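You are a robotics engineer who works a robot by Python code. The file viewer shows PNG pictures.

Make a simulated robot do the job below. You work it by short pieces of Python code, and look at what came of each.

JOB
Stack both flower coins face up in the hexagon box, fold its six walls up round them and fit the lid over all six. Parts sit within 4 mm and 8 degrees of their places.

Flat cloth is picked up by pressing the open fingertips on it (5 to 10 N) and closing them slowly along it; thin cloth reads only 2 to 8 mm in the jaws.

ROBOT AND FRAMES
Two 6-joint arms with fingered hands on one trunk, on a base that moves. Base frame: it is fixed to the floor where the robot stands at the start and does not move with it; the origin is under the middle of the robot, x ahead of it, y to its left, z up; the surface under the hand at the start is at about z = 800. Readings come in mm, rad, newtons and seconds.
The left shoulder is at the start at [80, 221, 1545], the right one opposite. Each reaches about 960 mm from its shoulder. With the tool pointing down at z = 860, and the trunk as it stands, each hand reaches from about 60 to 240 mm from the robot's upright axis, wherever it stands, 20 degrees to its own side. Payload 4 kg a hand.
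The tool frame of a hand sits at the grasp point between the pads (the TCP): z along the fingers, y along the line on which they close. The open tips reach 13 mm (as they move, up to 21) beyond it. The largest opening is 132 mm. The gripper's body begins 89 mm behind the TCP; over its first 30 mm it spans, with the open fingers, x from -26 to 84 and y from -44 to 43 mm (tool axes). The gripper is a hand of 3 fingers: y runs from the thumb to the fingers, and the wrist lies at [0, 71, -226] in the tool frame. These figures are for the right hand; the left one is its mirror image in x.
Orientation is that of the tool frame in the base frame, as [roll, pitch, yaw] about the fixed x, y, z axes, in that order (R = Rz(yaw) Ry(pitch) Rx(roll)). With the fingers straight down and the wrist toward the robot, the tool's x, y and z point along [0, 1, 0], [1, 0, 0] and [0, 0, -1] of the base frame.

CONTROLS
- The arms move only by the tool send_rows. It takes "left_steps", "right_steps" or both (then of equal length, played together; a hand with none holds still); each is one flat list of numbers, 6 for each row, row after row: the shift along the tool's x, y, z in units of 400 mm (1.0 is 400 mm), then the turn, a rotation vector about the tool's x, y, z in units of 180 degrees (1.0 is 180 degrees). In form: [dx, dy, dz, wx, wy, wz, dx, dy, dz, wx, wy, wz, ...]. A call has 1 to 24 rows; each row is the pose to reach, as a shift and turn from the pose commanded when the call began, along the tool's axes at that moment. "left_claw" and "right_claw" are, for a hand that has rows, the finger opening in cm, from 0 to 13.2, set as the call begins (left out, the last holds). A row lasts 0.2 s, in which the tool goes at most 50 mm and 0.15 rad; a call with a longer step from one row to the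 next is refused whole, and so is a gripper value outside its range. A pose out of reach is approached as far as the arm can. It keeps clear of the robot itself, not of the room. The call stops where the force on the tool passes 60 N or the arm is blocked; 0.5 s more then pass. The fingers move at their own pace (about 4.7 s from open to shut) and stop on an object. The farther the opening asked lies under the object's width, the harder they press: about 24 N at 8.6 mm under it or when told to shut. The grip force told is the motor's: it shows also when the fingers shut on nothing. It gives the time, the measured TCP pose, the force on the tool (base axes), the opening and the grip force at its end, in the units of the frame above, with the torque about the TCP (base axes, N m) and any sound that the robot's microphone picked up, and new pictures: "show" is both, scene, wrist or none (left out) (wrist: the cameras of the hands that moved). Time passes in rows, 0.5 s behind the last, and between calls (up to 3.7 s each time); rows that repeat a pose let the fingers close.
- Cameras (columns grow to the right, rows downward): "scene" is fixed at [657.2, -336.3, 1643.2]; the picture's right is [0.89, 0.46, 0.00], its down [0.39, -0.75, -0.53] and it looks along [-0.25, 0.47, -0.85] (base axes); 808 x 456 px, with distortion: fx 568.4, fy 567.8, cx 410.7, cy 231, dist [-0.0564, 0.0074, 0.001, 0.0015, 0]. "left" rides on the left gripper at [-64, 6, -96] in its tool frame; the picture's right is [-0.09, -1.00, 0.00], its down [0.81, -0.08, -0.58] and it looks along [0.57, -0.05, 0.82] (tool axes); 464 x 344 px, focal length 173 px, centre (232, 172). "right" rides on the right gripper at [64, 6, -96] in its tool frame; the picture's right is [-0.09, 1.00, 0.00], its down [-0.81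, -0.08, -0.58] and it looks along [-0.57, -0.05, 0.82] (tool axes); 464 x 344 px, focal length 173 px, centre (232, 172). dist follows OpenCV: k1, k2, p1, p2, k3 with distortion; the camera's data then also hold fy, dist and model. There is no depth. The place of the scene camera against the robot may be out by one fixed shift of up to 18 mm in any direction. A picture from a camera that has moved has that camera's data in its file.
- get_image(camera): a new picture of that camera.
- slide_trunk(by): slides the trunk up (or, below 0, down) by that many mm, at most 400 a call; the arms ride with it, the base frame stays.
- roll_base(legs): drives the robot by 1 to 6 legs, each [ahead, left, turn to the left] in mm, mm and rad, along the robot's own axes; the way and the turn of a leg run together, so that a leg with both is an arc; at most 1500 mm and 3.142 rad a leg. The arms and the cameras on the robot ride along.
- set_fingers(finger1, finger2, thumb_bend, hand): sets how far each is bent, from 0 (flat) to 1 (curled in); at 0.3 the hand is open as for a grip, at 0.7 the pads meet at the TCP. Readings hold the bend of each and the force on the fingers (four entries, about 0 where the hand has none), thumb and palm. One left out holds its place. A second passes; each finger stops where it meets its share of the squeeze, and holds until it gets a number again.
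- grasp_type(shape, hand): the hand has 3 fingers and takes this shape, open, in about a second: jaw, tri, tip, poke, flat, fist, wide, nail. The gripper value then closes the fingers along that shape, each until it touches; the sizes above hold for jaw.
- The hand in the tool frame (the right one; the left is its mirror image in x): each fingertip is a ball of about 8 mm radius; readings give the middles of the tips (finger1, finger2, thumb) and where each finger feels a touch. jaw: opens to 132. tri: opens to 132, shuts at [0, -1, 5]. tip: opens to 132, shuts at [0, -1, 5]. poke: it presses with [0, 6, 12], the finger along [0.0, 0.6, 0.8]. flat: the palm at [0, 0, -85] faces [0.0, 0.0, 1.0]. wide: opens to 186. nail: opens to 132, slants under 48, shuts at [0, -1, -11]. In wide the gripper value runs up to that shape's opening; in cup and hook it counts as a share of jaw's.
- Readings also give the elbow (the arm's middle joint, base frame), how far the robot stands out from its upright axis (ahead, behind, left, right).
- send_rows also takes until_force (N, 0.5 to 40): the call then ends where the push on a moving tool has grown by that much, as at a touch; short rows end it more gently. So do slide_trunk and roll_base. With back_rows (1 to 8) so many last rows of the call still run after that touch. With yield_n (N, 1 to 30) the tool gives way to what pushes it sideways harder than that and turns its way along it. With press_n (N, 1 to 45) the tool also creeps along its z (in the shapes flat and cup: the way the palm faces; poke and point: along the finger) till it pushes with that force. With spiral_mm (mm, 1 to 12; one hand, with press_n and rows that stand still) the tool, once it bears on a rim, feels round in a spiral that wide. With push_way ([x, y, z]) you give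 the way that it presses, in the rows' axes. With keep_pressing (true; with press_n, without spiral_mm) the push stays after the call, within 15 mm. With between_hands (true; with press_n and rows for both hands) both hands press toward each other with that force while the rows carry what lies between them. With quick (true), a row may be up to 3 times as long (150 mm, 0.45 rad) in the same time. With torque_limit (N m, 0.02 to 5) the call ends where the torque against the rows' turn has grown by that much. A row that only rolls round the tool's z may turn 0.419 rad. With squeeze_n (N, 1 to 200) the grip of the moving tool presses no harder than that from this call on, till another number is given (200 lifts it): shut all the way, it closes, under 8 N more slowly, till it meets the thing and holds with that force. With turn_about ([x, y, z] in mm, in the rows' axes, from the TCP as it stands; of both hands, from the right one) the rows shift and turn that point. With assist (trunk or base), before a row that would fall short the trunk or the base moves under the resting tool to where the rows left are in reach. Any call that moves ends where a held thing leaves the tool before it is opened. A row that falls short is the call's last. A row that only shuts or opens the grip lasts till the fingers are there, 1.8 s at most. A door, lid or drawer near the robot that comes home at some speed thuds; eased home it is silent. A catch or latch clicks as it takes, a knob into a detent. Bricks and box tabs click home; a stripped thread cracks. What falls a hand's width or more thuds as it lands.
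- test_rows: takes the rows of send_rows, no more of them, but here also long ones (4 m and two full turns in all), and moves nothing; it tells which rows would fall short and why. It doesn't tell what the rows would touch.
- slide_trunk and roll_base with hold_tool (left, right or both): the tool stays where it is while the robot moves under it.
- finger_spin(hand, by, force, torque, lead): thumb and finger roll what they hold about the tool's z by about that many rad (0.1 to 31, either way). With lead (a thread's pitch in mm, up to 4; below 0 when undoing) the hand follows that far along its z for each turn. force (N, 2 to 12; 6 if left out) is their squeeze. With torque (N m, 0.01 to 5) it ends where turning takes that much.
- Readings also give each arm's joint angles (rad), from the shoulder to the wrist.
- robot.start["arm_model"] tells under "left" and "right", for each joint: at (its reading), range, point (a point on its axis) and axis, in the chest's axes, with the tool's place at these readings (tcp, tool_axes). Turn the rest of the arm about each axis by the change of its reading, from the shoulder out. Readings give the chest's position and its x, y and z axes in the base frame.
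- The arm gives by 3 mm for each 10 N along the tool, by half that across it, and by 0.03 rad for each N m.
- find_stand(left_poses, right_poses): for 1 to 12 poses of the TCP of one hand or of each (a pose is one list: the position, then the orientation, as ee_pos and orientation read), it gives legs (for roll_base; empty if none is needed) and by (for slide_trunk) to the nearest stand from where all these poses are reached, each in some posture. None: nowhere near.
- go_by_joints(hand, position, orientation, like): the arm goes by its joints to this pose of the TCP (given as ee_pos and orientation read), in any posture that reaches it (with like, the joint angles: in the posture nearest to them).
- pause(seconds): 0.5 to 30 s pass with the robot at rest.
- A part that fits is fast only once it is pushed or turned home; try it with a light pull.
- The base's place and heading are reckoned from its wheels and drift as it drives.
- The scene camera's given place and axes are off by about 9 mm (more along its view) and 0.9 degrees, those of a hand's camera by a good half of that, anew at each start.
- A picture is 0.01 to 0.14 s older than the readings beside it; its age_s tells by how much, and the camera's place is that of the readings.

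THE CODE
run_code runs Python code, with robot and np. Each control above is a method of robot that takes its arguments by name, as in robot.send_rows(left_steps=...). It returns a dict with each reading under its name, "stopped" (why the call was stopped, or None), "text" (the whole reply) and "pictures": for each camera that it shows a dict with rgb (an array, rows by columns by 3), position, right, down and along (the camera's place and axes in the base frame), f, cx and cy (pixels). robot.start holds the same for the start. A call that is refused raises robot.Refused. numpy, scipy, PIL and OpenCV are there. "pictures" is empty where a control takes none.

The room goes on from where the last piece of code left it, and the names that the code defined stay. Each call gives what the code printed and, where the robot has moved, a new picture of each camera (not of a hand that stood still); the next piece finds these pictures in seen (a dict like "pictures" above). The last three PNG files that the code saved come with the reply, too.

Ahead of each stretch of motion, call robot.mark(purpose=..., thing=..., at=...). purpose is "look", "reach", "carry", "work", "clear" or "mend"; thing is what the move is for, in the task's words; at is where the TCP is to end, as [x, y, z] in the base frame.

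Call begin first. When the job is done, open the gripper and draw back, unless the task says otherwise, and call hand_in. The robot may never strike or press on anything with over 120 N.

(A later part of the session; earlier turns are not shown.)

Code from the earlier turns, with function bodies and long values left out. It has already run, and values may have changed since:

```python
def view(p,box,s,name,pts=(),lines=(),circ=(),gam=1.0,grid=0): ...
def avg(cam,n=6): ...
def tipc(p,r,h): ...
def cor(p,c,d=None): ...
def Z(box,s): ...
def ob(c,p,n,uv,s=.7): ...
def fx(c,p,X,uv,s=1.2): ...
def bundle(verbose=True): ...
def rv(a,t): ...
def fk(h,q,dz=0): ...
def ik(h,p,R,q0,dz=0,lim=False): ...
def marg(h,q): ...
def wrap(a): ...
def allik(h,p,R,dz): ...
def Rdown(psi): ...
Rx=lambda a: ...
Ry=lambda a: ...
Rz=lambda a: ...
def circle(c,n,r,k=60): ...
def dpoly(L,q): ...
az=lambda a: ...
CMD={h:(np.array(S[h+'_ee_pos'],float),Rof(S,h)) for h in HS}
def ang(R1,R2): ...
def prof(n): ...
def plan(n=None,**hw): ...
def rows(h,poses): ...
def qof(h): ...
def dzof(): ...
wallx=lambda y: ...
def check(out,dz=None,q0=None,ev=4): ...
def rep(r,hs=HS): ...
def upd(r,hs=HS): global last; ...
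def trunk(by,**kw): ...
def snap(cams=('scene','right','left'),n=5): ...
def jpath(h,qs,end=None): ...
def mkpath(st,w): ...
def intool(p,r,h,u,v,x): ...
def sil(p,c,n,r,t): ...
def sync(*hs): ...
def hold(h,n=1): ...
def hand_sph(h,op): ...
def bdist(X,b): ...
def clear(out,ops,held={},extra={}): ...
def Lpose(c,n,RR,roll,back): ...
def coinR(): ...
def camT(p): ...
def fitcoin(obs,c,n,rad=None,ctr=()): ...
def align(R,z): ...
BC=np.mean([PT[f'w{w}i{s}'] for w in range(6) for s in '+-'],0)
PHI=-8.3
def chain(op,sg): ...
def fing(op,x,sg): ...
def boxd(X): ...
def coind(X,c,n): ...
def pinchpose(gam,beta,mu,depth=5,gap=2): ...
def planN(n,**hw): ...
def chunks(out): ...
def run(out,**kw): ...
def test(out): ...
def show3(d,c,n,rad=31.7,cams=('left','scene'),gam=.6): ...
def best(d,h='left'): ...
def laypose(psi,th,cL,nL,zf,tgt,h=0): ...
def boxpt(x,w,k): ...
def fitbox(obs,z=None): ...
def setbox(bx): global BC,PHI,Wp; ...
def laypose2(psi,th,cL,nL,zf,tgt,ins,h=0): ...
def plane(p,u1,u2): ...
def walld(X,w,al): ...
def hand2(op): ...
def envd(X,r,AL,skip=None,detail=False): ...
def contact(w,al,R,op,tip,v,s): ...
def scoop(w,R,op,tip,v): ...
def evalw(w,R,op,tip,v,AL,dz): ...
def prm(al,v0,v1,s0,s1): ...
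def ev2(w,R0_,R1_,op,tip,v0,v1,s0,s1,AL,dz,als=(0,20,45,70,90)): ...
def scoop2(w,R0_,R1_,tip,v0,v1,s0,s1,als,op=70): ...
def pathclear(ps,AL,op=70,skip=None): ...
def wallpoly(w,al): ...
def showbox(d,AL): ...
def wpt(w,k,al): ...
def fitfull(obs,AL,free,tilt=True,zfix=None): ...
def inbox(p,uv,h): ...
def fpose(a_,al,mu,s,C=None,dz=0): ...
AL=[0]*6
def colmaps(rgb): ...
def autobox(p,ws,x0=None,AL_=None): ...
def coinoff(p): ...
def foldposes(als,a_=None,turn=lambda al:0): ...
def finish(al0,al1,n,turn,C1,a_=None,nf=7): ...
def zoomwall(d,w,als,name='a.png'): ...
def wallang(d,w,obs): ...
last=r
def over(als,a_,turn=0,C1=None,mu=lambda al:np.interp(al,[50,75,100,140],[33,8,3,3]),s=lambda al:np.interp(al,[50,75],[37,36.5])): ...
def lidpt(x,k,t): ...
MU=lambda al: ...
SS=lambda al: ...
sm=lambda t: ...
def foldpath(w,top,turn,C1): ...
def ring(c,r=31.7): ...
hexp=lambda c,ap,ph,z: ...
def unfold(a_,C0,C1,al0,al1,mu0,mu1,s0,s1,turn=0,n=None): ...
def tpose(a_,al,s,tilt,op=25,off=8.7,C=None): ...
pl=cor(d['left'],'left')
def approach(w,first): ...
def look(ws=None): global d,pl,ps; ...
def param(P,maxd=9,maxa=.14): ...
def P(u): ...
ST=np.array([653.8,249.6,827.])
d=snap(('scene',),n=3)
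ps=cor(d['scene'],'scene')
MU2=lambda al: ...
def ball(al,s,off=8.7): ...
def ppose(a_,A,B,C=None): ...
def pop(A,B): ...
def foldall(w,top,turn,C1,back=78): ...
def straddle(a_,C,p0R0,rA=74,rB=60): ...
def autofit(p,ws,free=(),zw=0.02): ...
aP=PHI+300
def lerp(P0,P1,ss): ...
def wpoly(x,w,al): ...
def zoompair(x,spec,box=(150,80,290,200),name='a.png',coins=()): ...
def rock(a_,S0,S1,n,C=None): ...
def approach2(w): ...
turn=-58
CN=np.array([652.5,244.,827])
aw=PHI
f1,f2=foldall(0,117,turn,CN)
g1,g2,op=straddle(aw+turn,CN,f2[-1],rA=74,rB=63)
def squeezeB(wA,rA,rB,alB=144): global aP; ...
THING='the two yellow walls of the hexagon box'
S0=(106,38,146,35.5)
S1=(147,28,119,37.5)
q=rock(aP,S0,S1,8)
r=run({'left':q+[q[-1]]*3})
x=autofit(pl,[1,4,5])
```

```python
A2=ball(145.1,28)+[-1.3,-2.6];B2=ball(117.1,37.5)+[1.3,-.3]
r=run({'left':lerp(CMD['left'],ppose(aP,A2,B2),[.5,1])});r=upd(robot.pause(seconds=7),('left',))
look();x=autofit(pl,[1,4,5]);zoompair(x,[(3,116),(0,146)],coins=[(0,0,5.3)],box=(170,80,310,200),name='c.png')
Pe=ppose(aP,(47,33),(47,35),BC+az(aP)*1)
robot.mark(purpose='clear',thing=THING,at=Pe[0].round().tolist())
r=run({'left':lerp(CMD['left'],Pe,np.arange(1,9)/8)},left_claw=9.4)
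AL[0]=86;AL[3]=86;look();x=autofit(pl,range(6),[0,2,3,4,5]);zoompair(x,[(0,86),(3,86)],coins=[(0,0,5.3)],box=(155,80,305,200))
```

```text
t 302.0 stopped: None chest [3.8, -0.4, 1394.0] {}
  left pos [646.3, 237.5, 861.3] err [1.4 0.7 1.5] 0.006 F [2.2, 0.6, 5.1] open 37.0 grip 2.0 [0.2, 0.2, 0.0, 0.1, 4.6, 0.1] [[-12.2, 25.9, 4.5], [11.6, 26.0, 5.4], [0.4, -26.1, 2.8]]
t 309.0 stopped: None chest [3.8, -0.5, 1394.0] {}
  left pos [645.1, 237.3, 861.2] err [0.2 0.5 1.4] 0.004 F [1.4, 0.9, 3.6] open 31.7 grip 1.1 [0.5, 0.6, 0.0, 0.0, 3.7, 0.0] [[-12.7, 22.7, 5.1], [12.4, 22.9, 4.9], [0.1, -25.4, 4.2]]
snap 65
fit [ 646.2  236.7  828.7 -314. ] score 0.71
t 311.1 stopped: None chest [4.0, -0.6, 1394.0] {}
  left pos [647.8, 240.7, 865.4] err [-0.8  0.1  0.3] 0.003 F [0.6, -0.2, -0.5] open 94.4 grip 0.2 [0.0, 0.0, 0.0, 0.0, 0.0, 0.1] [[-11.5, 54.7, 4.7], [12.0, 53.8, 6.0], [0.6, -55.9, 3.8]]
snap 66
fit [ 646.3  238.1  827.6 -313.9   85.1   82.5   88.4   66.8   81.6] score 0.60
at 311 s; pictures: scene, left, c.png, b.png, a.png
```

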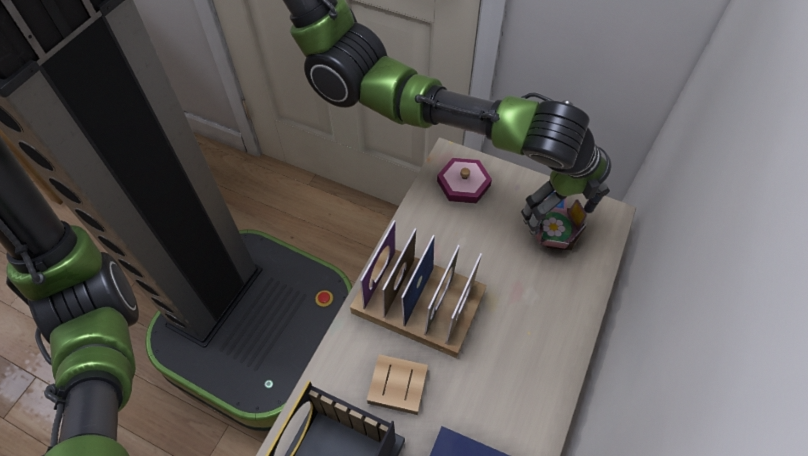

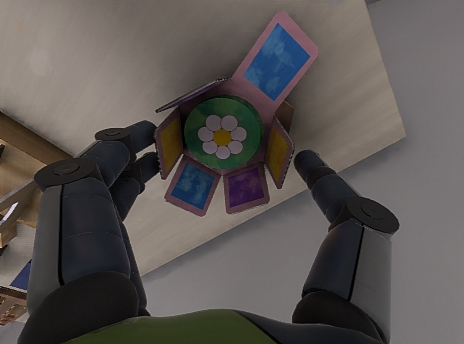

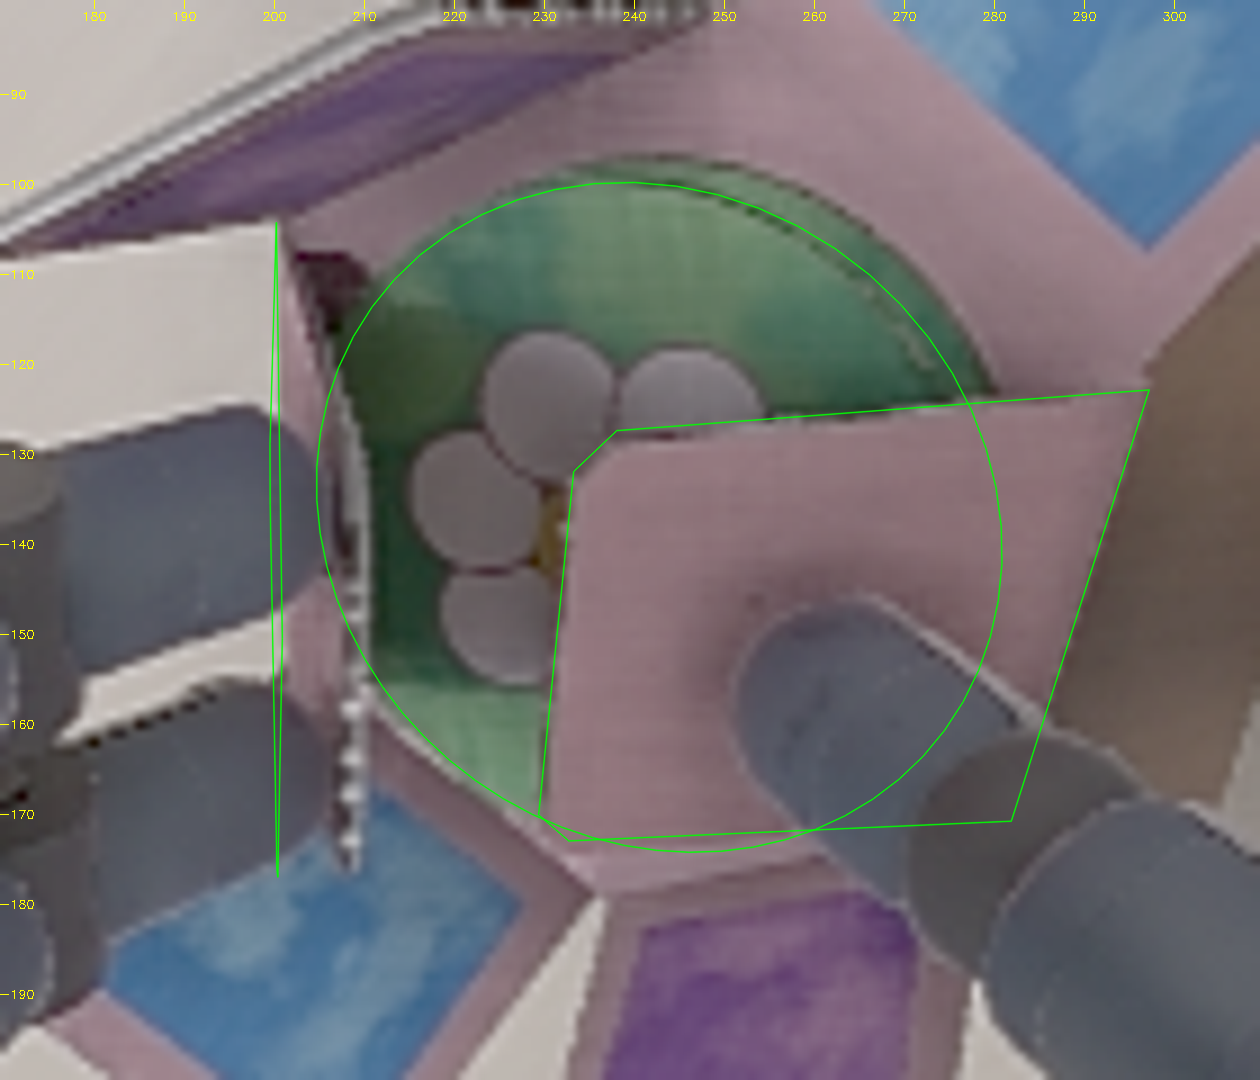

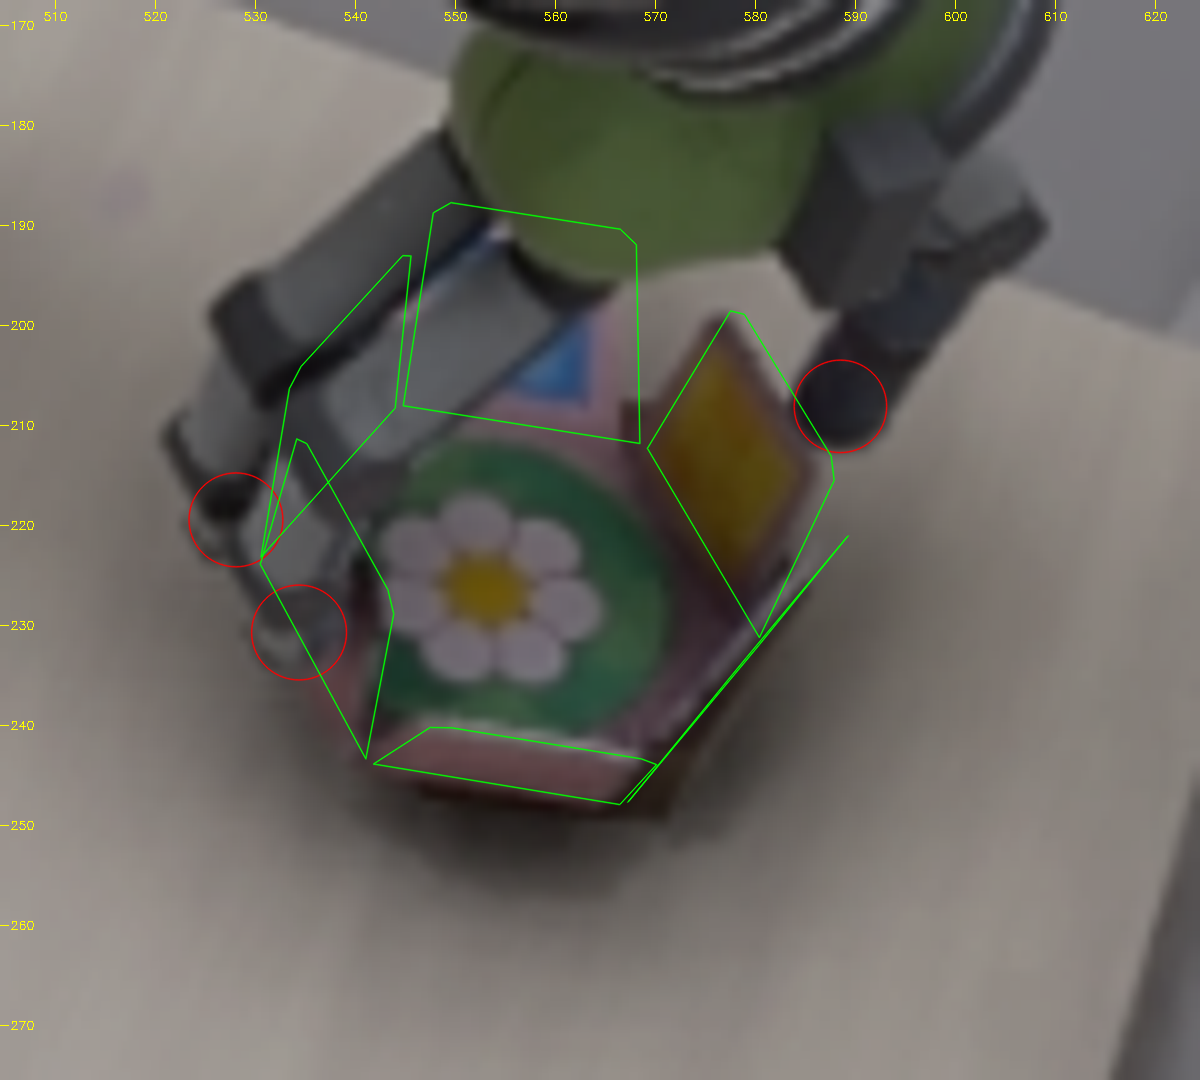

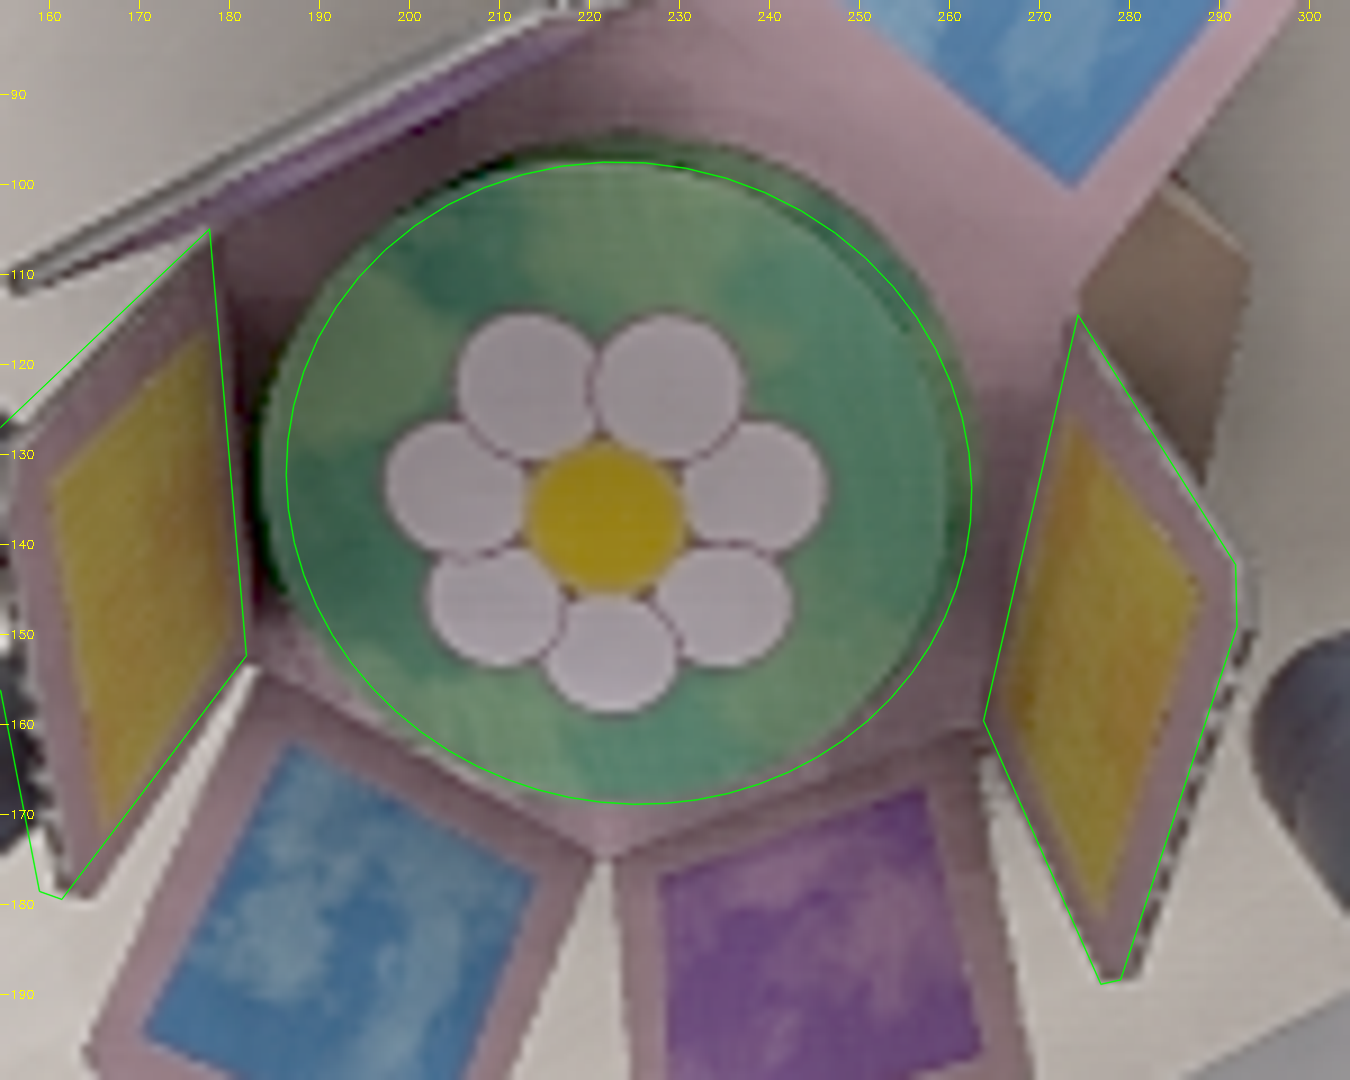

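```python
AL[:]=[85,0,82.5,88.4,67,81.6]
xb=autofit(cor(best(d)[2],'left'),range(6));setbox([xb[0]-.5,xb[1]+.5,827,xb[3]])
sv=CMD['left'];up=[(sv[0]+[-1.5,-1.5,z],sv[1]) for z in(12,30)];CMD['left']=up[-1];o={'left':approach2(1)};CMD['left']=sv
pathclear(up,AL,95);m=pathclear(o['left'],AL,lambda i:max(25,95-25*.2*(i+1)));check(o,ev=30)
assert m>2
robot.mark(purpose='reach',thing='sixth wall of the hexagon box',at=o['left'][-1][0].round().tolist())
r=run({'left':up})
if not r['stopped']:r=run(o,left_claw=2.5)
look();xb=autofit(cor(best(d)[2],'left'),[3,4],[],zw=.3)
```

```text
fit [ 645.4  237.6  827.9 -313.9] score 0.60
{'w0': (7.1, 0), 'w3': (5.5, 0)}
{'w0': (11.0, 2), 'w3': (12.6, 1), 'w2': (11.9, 18), 'w1': (3.3, 16), 'table': (3.5, 18), 'base': (12.8, 18)}
left 0 [647. 241. 895.] [-0.05  0.41  1.44 -0.5  -1.4  -2.3 ] 
left 18 [624. 310. 830.] [ 0.31  0.47  1.13 -0.04 -1.6  -1.6 ] 
left rows 19 min margin 0.33 wall 64
t 312.0 stopped: None chest [3.9, -0.6, 1394.0] {}
  left pos [647.3, 239.0, 894.9] err [ 0.2 -0.1 -0.2] 0.003 F [0.6, -0.2, 0.4] open 94.4 grip 0.0 [0.0, 0.1, 0.1, 0.0, 0.0, 0.0] [[-11.5, 54.7, 4.7], [12.0, 53.8, 6.0], [0.6, -55.9, 3.8]]
t 316.2 stopped: None chest [2.6, -0.3, 1393.6] {}
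  left pos [624.3, 311.3, 828.8] err [ 0.2  1.3 -1.2] 0.003 F [0.5, 0.0, -0.4] open 24.4 grip 0.1 [0.1, 0.0, 0.0, 0.1, 0.0, 0.1] [[-11.6, 19.9, 4.8], [12.3, 20.8, 4.2], [0.2, -21.0, 3.7]]
snap 67
fit [ 647.3  234.8  827.2 -313.1] score 0.42
at 316 s; pictures: scene, left, a.png, b.png
```

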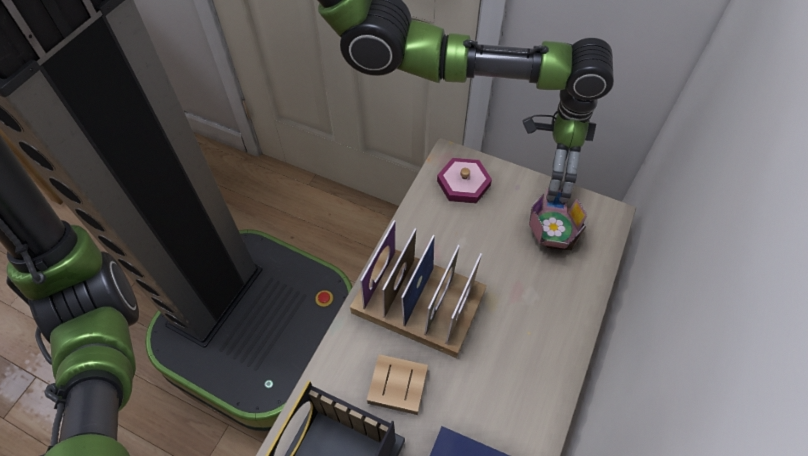

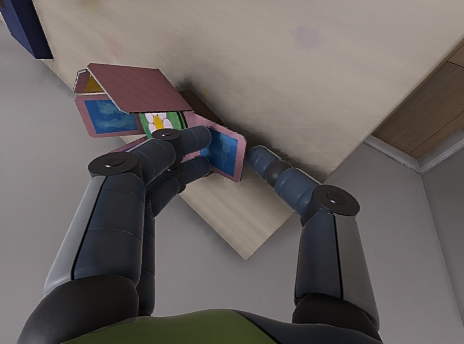

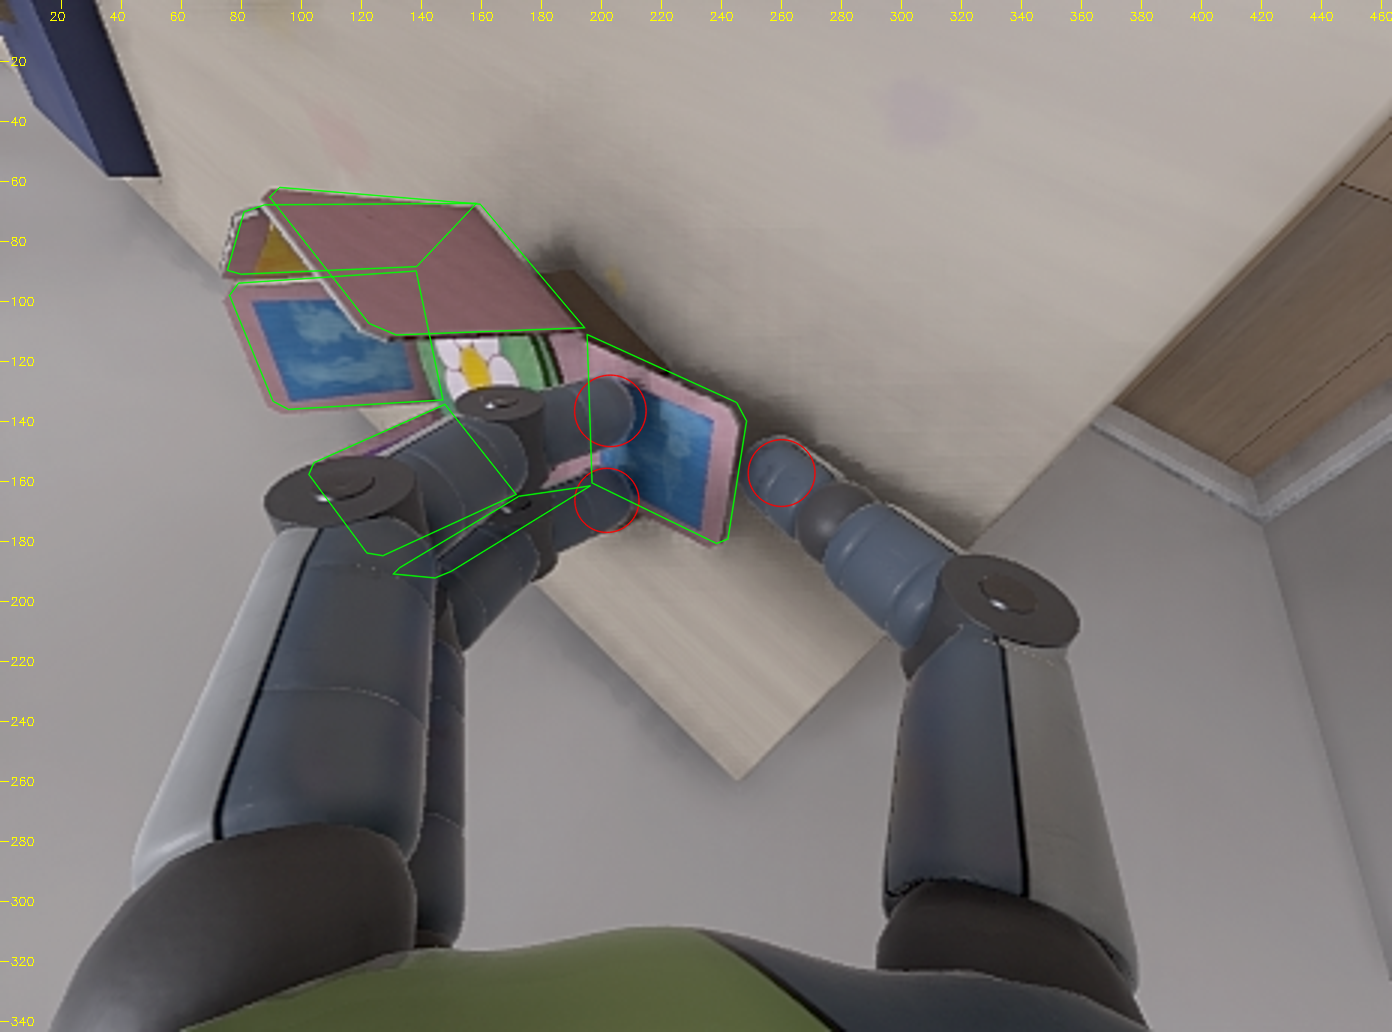

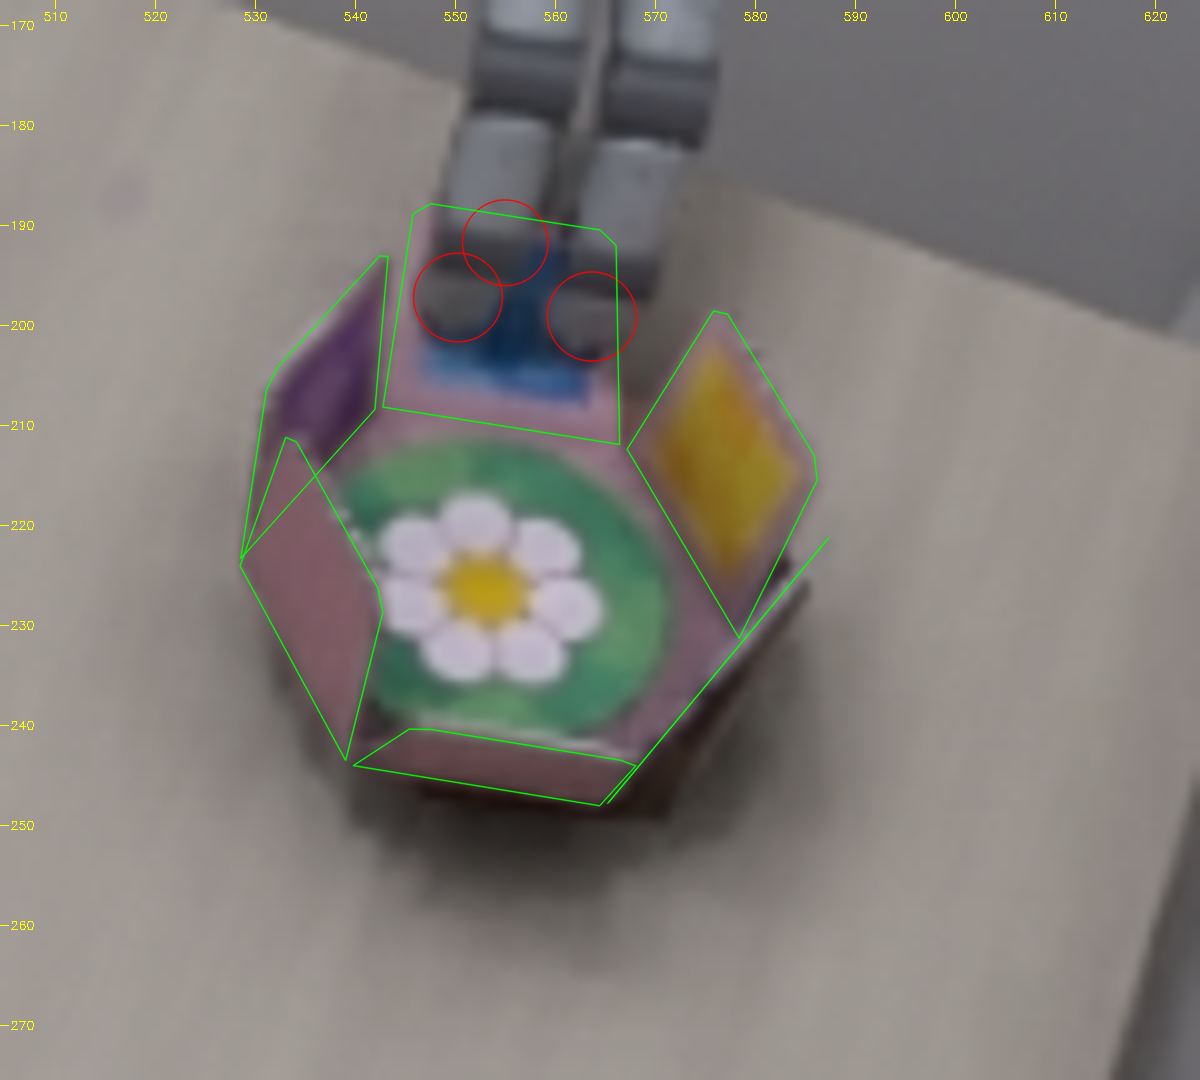

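```python
setbox(np.r_[BC-.7*az(PHI+60),PHI]);aw=PHI+60;turn=-368.3-PHI;CN=ST+2*az(51.7)
f1,f2=foldall(1,117,turn,CN);f1[:3]=[fpose(aw,0,52,33.5)]*3;g1,g2,op=straddle(aw+turn,CN,f2[-1],rA=73.5,rB=70)
m=pathclear([fpose(aw,al,MU2(al),SS(al)) for al in range(0,118,3)],AL,lambda i:max(2,12-i),skip=1);clear({'left':f1+f2},dict(left=25,right=18));clear({'left':g1[:8]},dict(left=70,right=18));print(turn,op)
assert m>1
robot.mark(purpose='work',thing='sixth wall of the hexagon box',at=f2[-1][0].round().tolist())
r=run({'left':f1[:3]+f1[4:]},left_claw=0,squeeze_n=11)
dm=snap(('scene','left'),n=2);setbox([CN[0],CN[1],827,-8.3])
if not r['stopped']:r=run({'left':f2})
THING='the two blue walls of the hexagon box'
if not r['stopped']:
    robot.mark(purpose='reach',thing=THING,at=g2[-1][0].round().tolist())
    r=run({'left':g1},left_claw=op/10);AL[1]=63
look();xb=autofit(cor(best(d)[2],'left'),[0,1,4,5],[0,1,4,5]);xs=autofit(ps,[1,2],[1],zw=1)
```

```text
{'table': (7.9, 0), 'w0': (5.1, 25), 'w2': (6.2, 24), 'base': (5.6, 39), 'w3': (1.7, 39), 'w5': (7.2, 39), 'w4': (12.6, 39)}
{'l plates': (53, 32), 'l lid': (54, 0), 'l wall': (17, 40)}
{'l wall': (13, 4)}
-54.419754205897334 126.7
t 322.3 stopped: None chest [3.8, -1.0, 1394.6] {}
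  left pos [669.1, 269.7, 855.3] err [-0.3  0.4 -1.2] 0.006 F [0.8, -0.6, -0.2] open 3.6 grip 10.9 [3.8, 3.6, 0.1, 0.1, 7.4, 0.0] [[-11.9, 7.9, 4.1], [11.1, 7.3, 4.5], [0.2, -6.0, 2.4]]
snap 68
t 325.9 stopped: None chest [4.0, -0.6, 1394.6] {}
  left pos [683.9, 286.5, 859.5] err [ 0.6 -0.4  0. ] 0.006 F [0.0, 0.4, 1.0] open 2.9 grip 11.0 [3.9, 4.4, 0.1, 0.1, 8.3, 0.0] [[-11.9, 8.5, 4.7], [11.1, 7.3, 4.5], [0.2, -6.0, 2.4]]
t 331.6 stopped: None chest [4.1, -0.8, 1394.6] {}
  left pos [655.3, 253.5, 892.6] err [-0.6  1.2 -0.5] 0.003 F [-0.3, -0.4, 1.1] open 126.1 grip 0.0 [0.0, 0.0, 0.0, 0.0, 0.0, 0.0] [[-12.2, 71.8, 6.0], [12.1, 72.3, 5.2], [-0.4, -71.8, 4.9]]
snap 69
fit [657.5 251.9 827.   -6.7  83.8  64.7  67.4  80.9] score 0.72
fit [657.6 252.8 827.2  -6.8  65.1] score 0.39
at 332 s; pictures: scene, left, a.png, b.png
```

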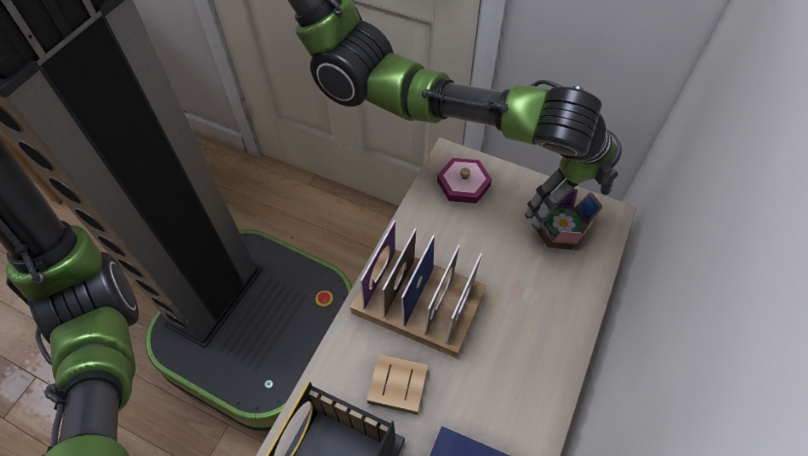

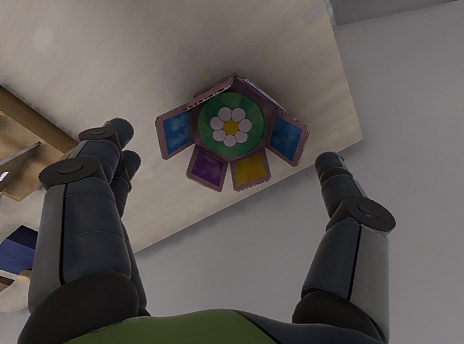

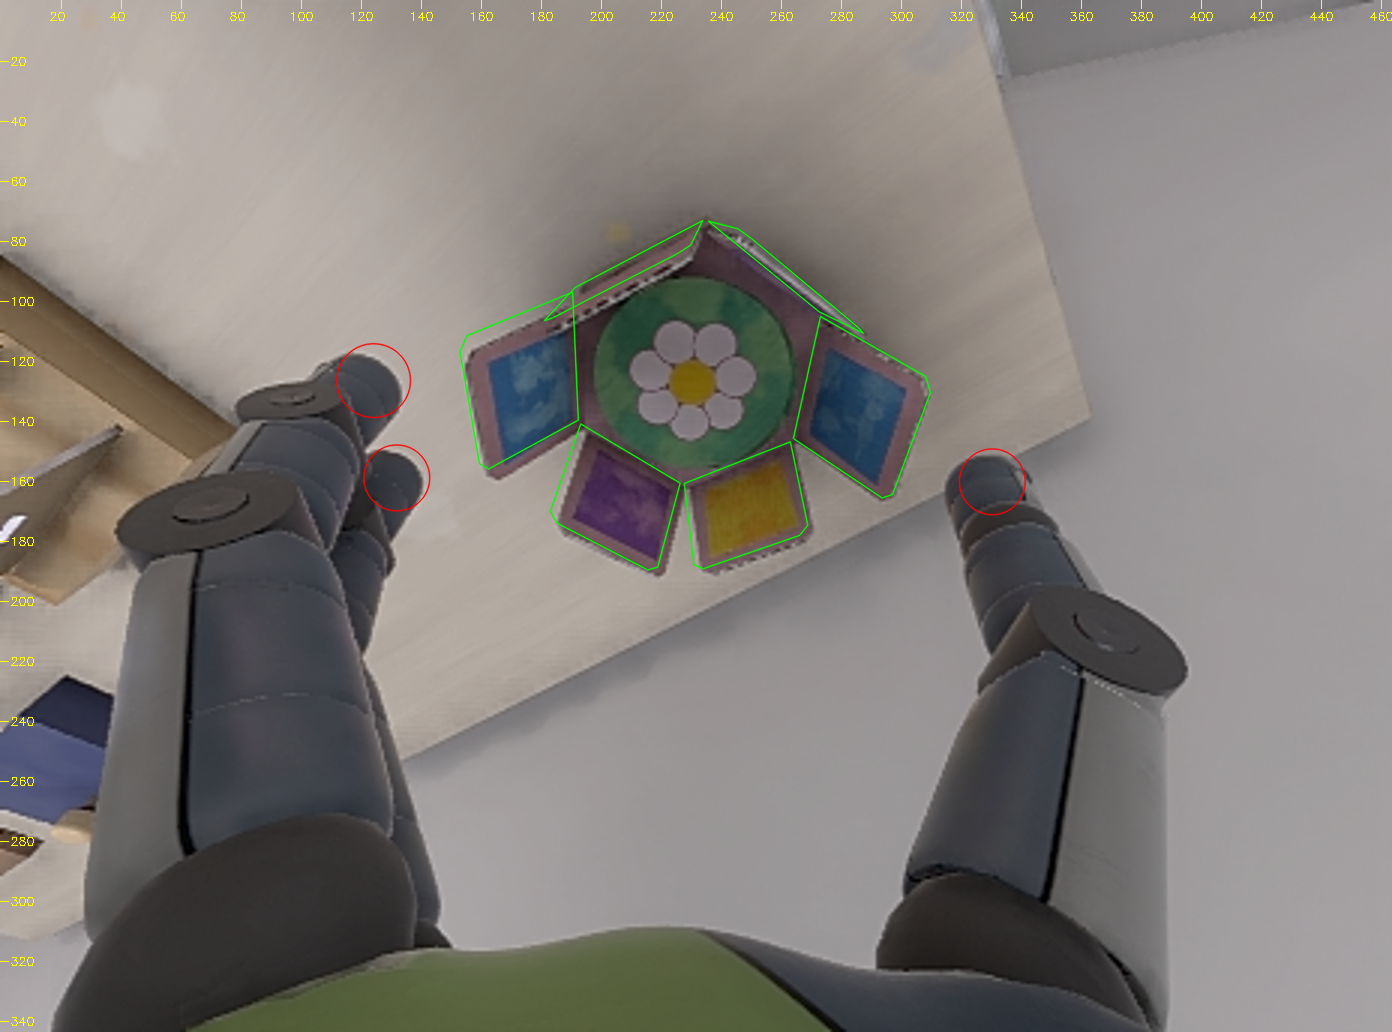

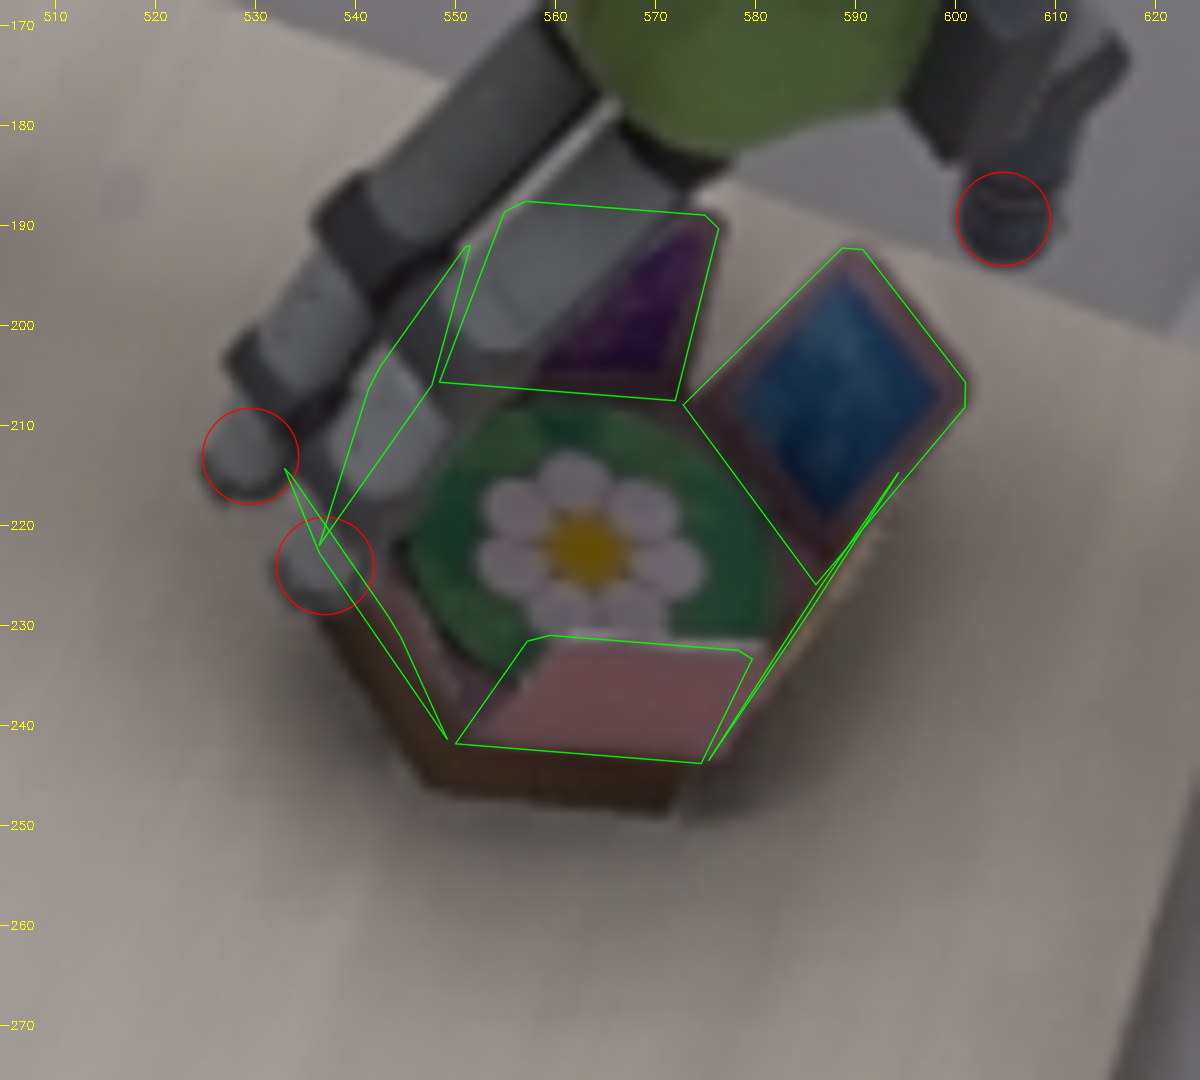

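```python
setbox([657.5,252.3,827,-6.8]);AL[1]=65;AL[4]=67.4
r=squeezeB(1,72.5,71,alB=144.5);AL[1]=104;AL[4]=148;look()
x=autofit(pl,[0,5],zw=.3);zoompair(x,[(4,148),(1,104)],coins=[(0,0,5.3)])
```

```text
{'w1': (3.5, 2), 'w4': (4.3, 2)}
t 332.7 stopped: None chest [4.1, -0.8, 1394.6] {}
  left pos [656.9, 252.4, 869.3] err [-0.9 -0.3  0.2] 0.002 F [-0.6, -0.1, 0.4] open 126.1 grip 0.1 [0.0, 0.0, 0.0, 0.1, 0.1, 0.0] [[-12.2, 71.8, 6.0], [12.1, 72.3, 5.2], [-0.4, -71.8, 4.9]]
t 337.7 stopped: None chest [3.9, -1.0, 1394.6] {}
  left pos [661.3, 257.5, 863.1] err [0.4 0.6 0.2] 0.006 F [-0.6, -0.1, -0.5] open 36.6 grip 0.5 [0.1, 0.3, 0.0, 0.0, 0.1, 0.1] [[-11.6, 25.2, 5.0], [11.6, 25.4, 5.1], [-0.5, -26.8, 4.0]]
t 340.7 stopped: None chest [3.9, -1.0, 1394.6] {}
  left pos [660.9, 257.5, 862.7] err [-0.   0.6 -0.2] 0.005 F [0.2, -0.6, 0.6] open 36.6 grip 1.0 [0.2, 0.3, 0.1, 0.0, 0.1, 0.0] [[-11.6, 25.2, 5.0], [11.6, 25.4, 5.1], [-0.5, -26.8, 4.0]]
snap 70
fit [659.2 249.1 827.5  -5.4] score 0.58
at 341 s; pictures: scene, left, b.png, a.png
```

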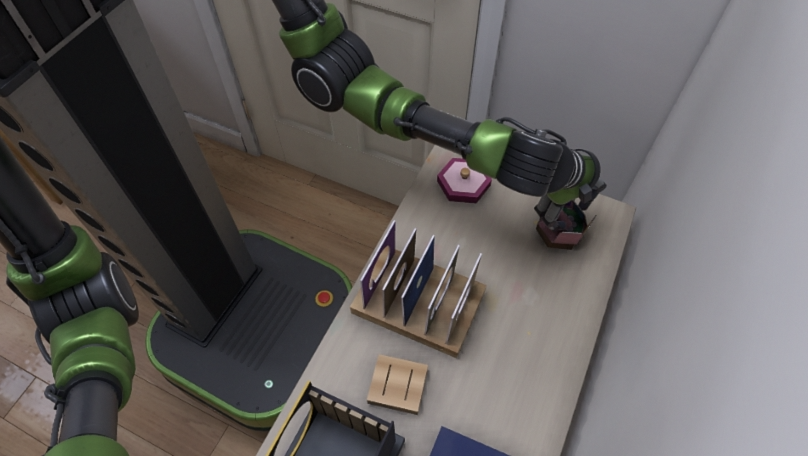

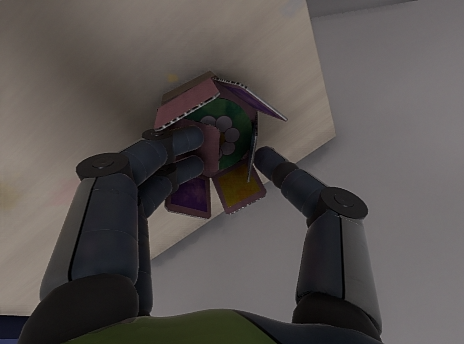

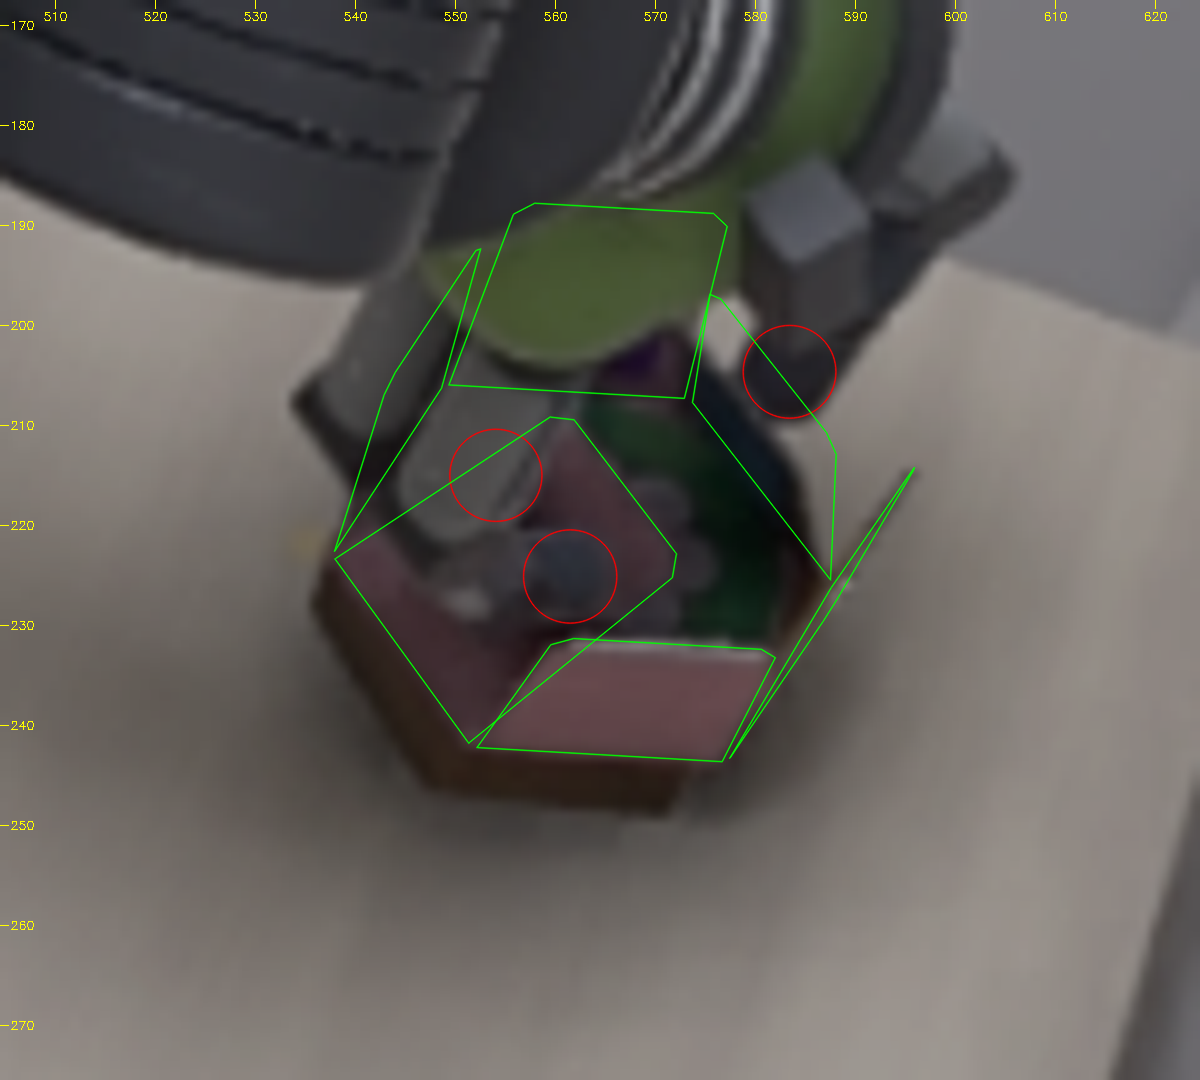

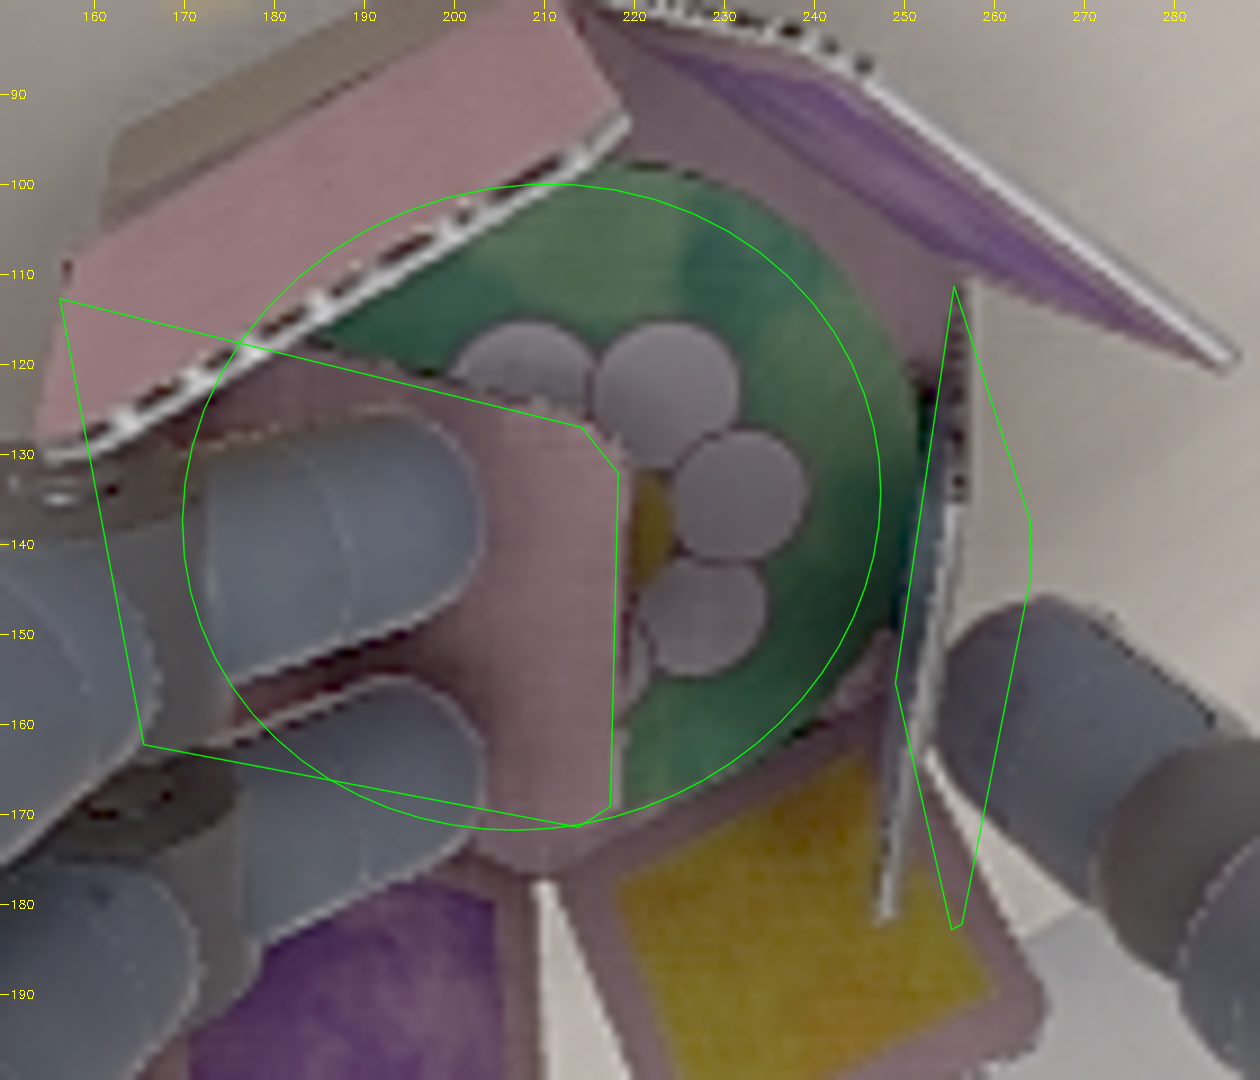

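```python
S0=(111,38.5,144.5,31);S1=(107.5,38,149.5,30);S2=(150,27,111.5,37.5)
r=run({'left':rock(aP,S0,S1,2)});r=upd(robot.pause(seconds=6),('left',))
look();zoompair(np.r_[BC[:2],828,PHI],[(4,149.5),(1,107.5)],coins=[(0,0,5.3)],name='c.png')
q=rock(aP,S1,S2,9);clear({'left':q},dict(left=36,right=18))
robot.mark(purpose='work',thing=THING,at=q[-1][0].round().tolist())
r=run({'left':q+[q[-1]]*3});AL[4]=111.5;AL[1]=150;look()
x=autofit(pl,[0,5],zw=.3);zoompair(np.r_[BC[:2],828,PHI],[(4,111.5),(1,150)],coins=[(0,0,5.3)],box=(170,80,310,200))
```

```text
end corr 2.0
t 341.6 stopped: None chest [2.8, -1.7, 1394.3] {}
  left pos [661.0, 257.3, 863.3] err [-0.7 -0.7  2.2] 0.005 F [-3.0, -2.9, 6.0] open 32.5 grip 1.1 [2.8, 4.9, 0.0, 0.0, 2.5, 0.1] [[-11.6, 25.2, 5.0], [11.6, 25.4, 5.1], [-0.3, -24.9, 4.5]]
t 347.6 stopped: None chest [3.1, -1.6, 1394.2] {}
  left pos [661.4, 257.6, 863.3] err [-0.3 -0.4  2.2] 0.003 F [-2.6, -2.7, 5.1] open 31.4 grip 0.8 [2.2, 4.1, 0.0, 0.0, 1.6, 0.0] [[-11.6, 25.2, 5.0], [11.6, 25.4, 5.1], [-0.4, -24.8, 4.4]]
snap 71
end corr 0.2
{'l wall': (39, 8)}
t 350.0 stopped: None chest [3.7, 0.0, 1394.5] {}
  left pos [654.4, 247.8, 860.8] err [ 0.2 -0.1  0.3] 0.006 F [-1.0, 0.3, 2.2] open 34.8 grip 0.3 [0.0, 0.2, 0.0, 0.0, 1.4, 0.0] [[-12.7, 26.5, 5.5], [12.1, 25.3, 5.7], [0.0, -26.6, 4.0]]
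snap 72
fit [656.  248.2 827.4  -6.7] score 0.64
at 350 s; pictures: scene, left, c.png, b.png, a.png
```

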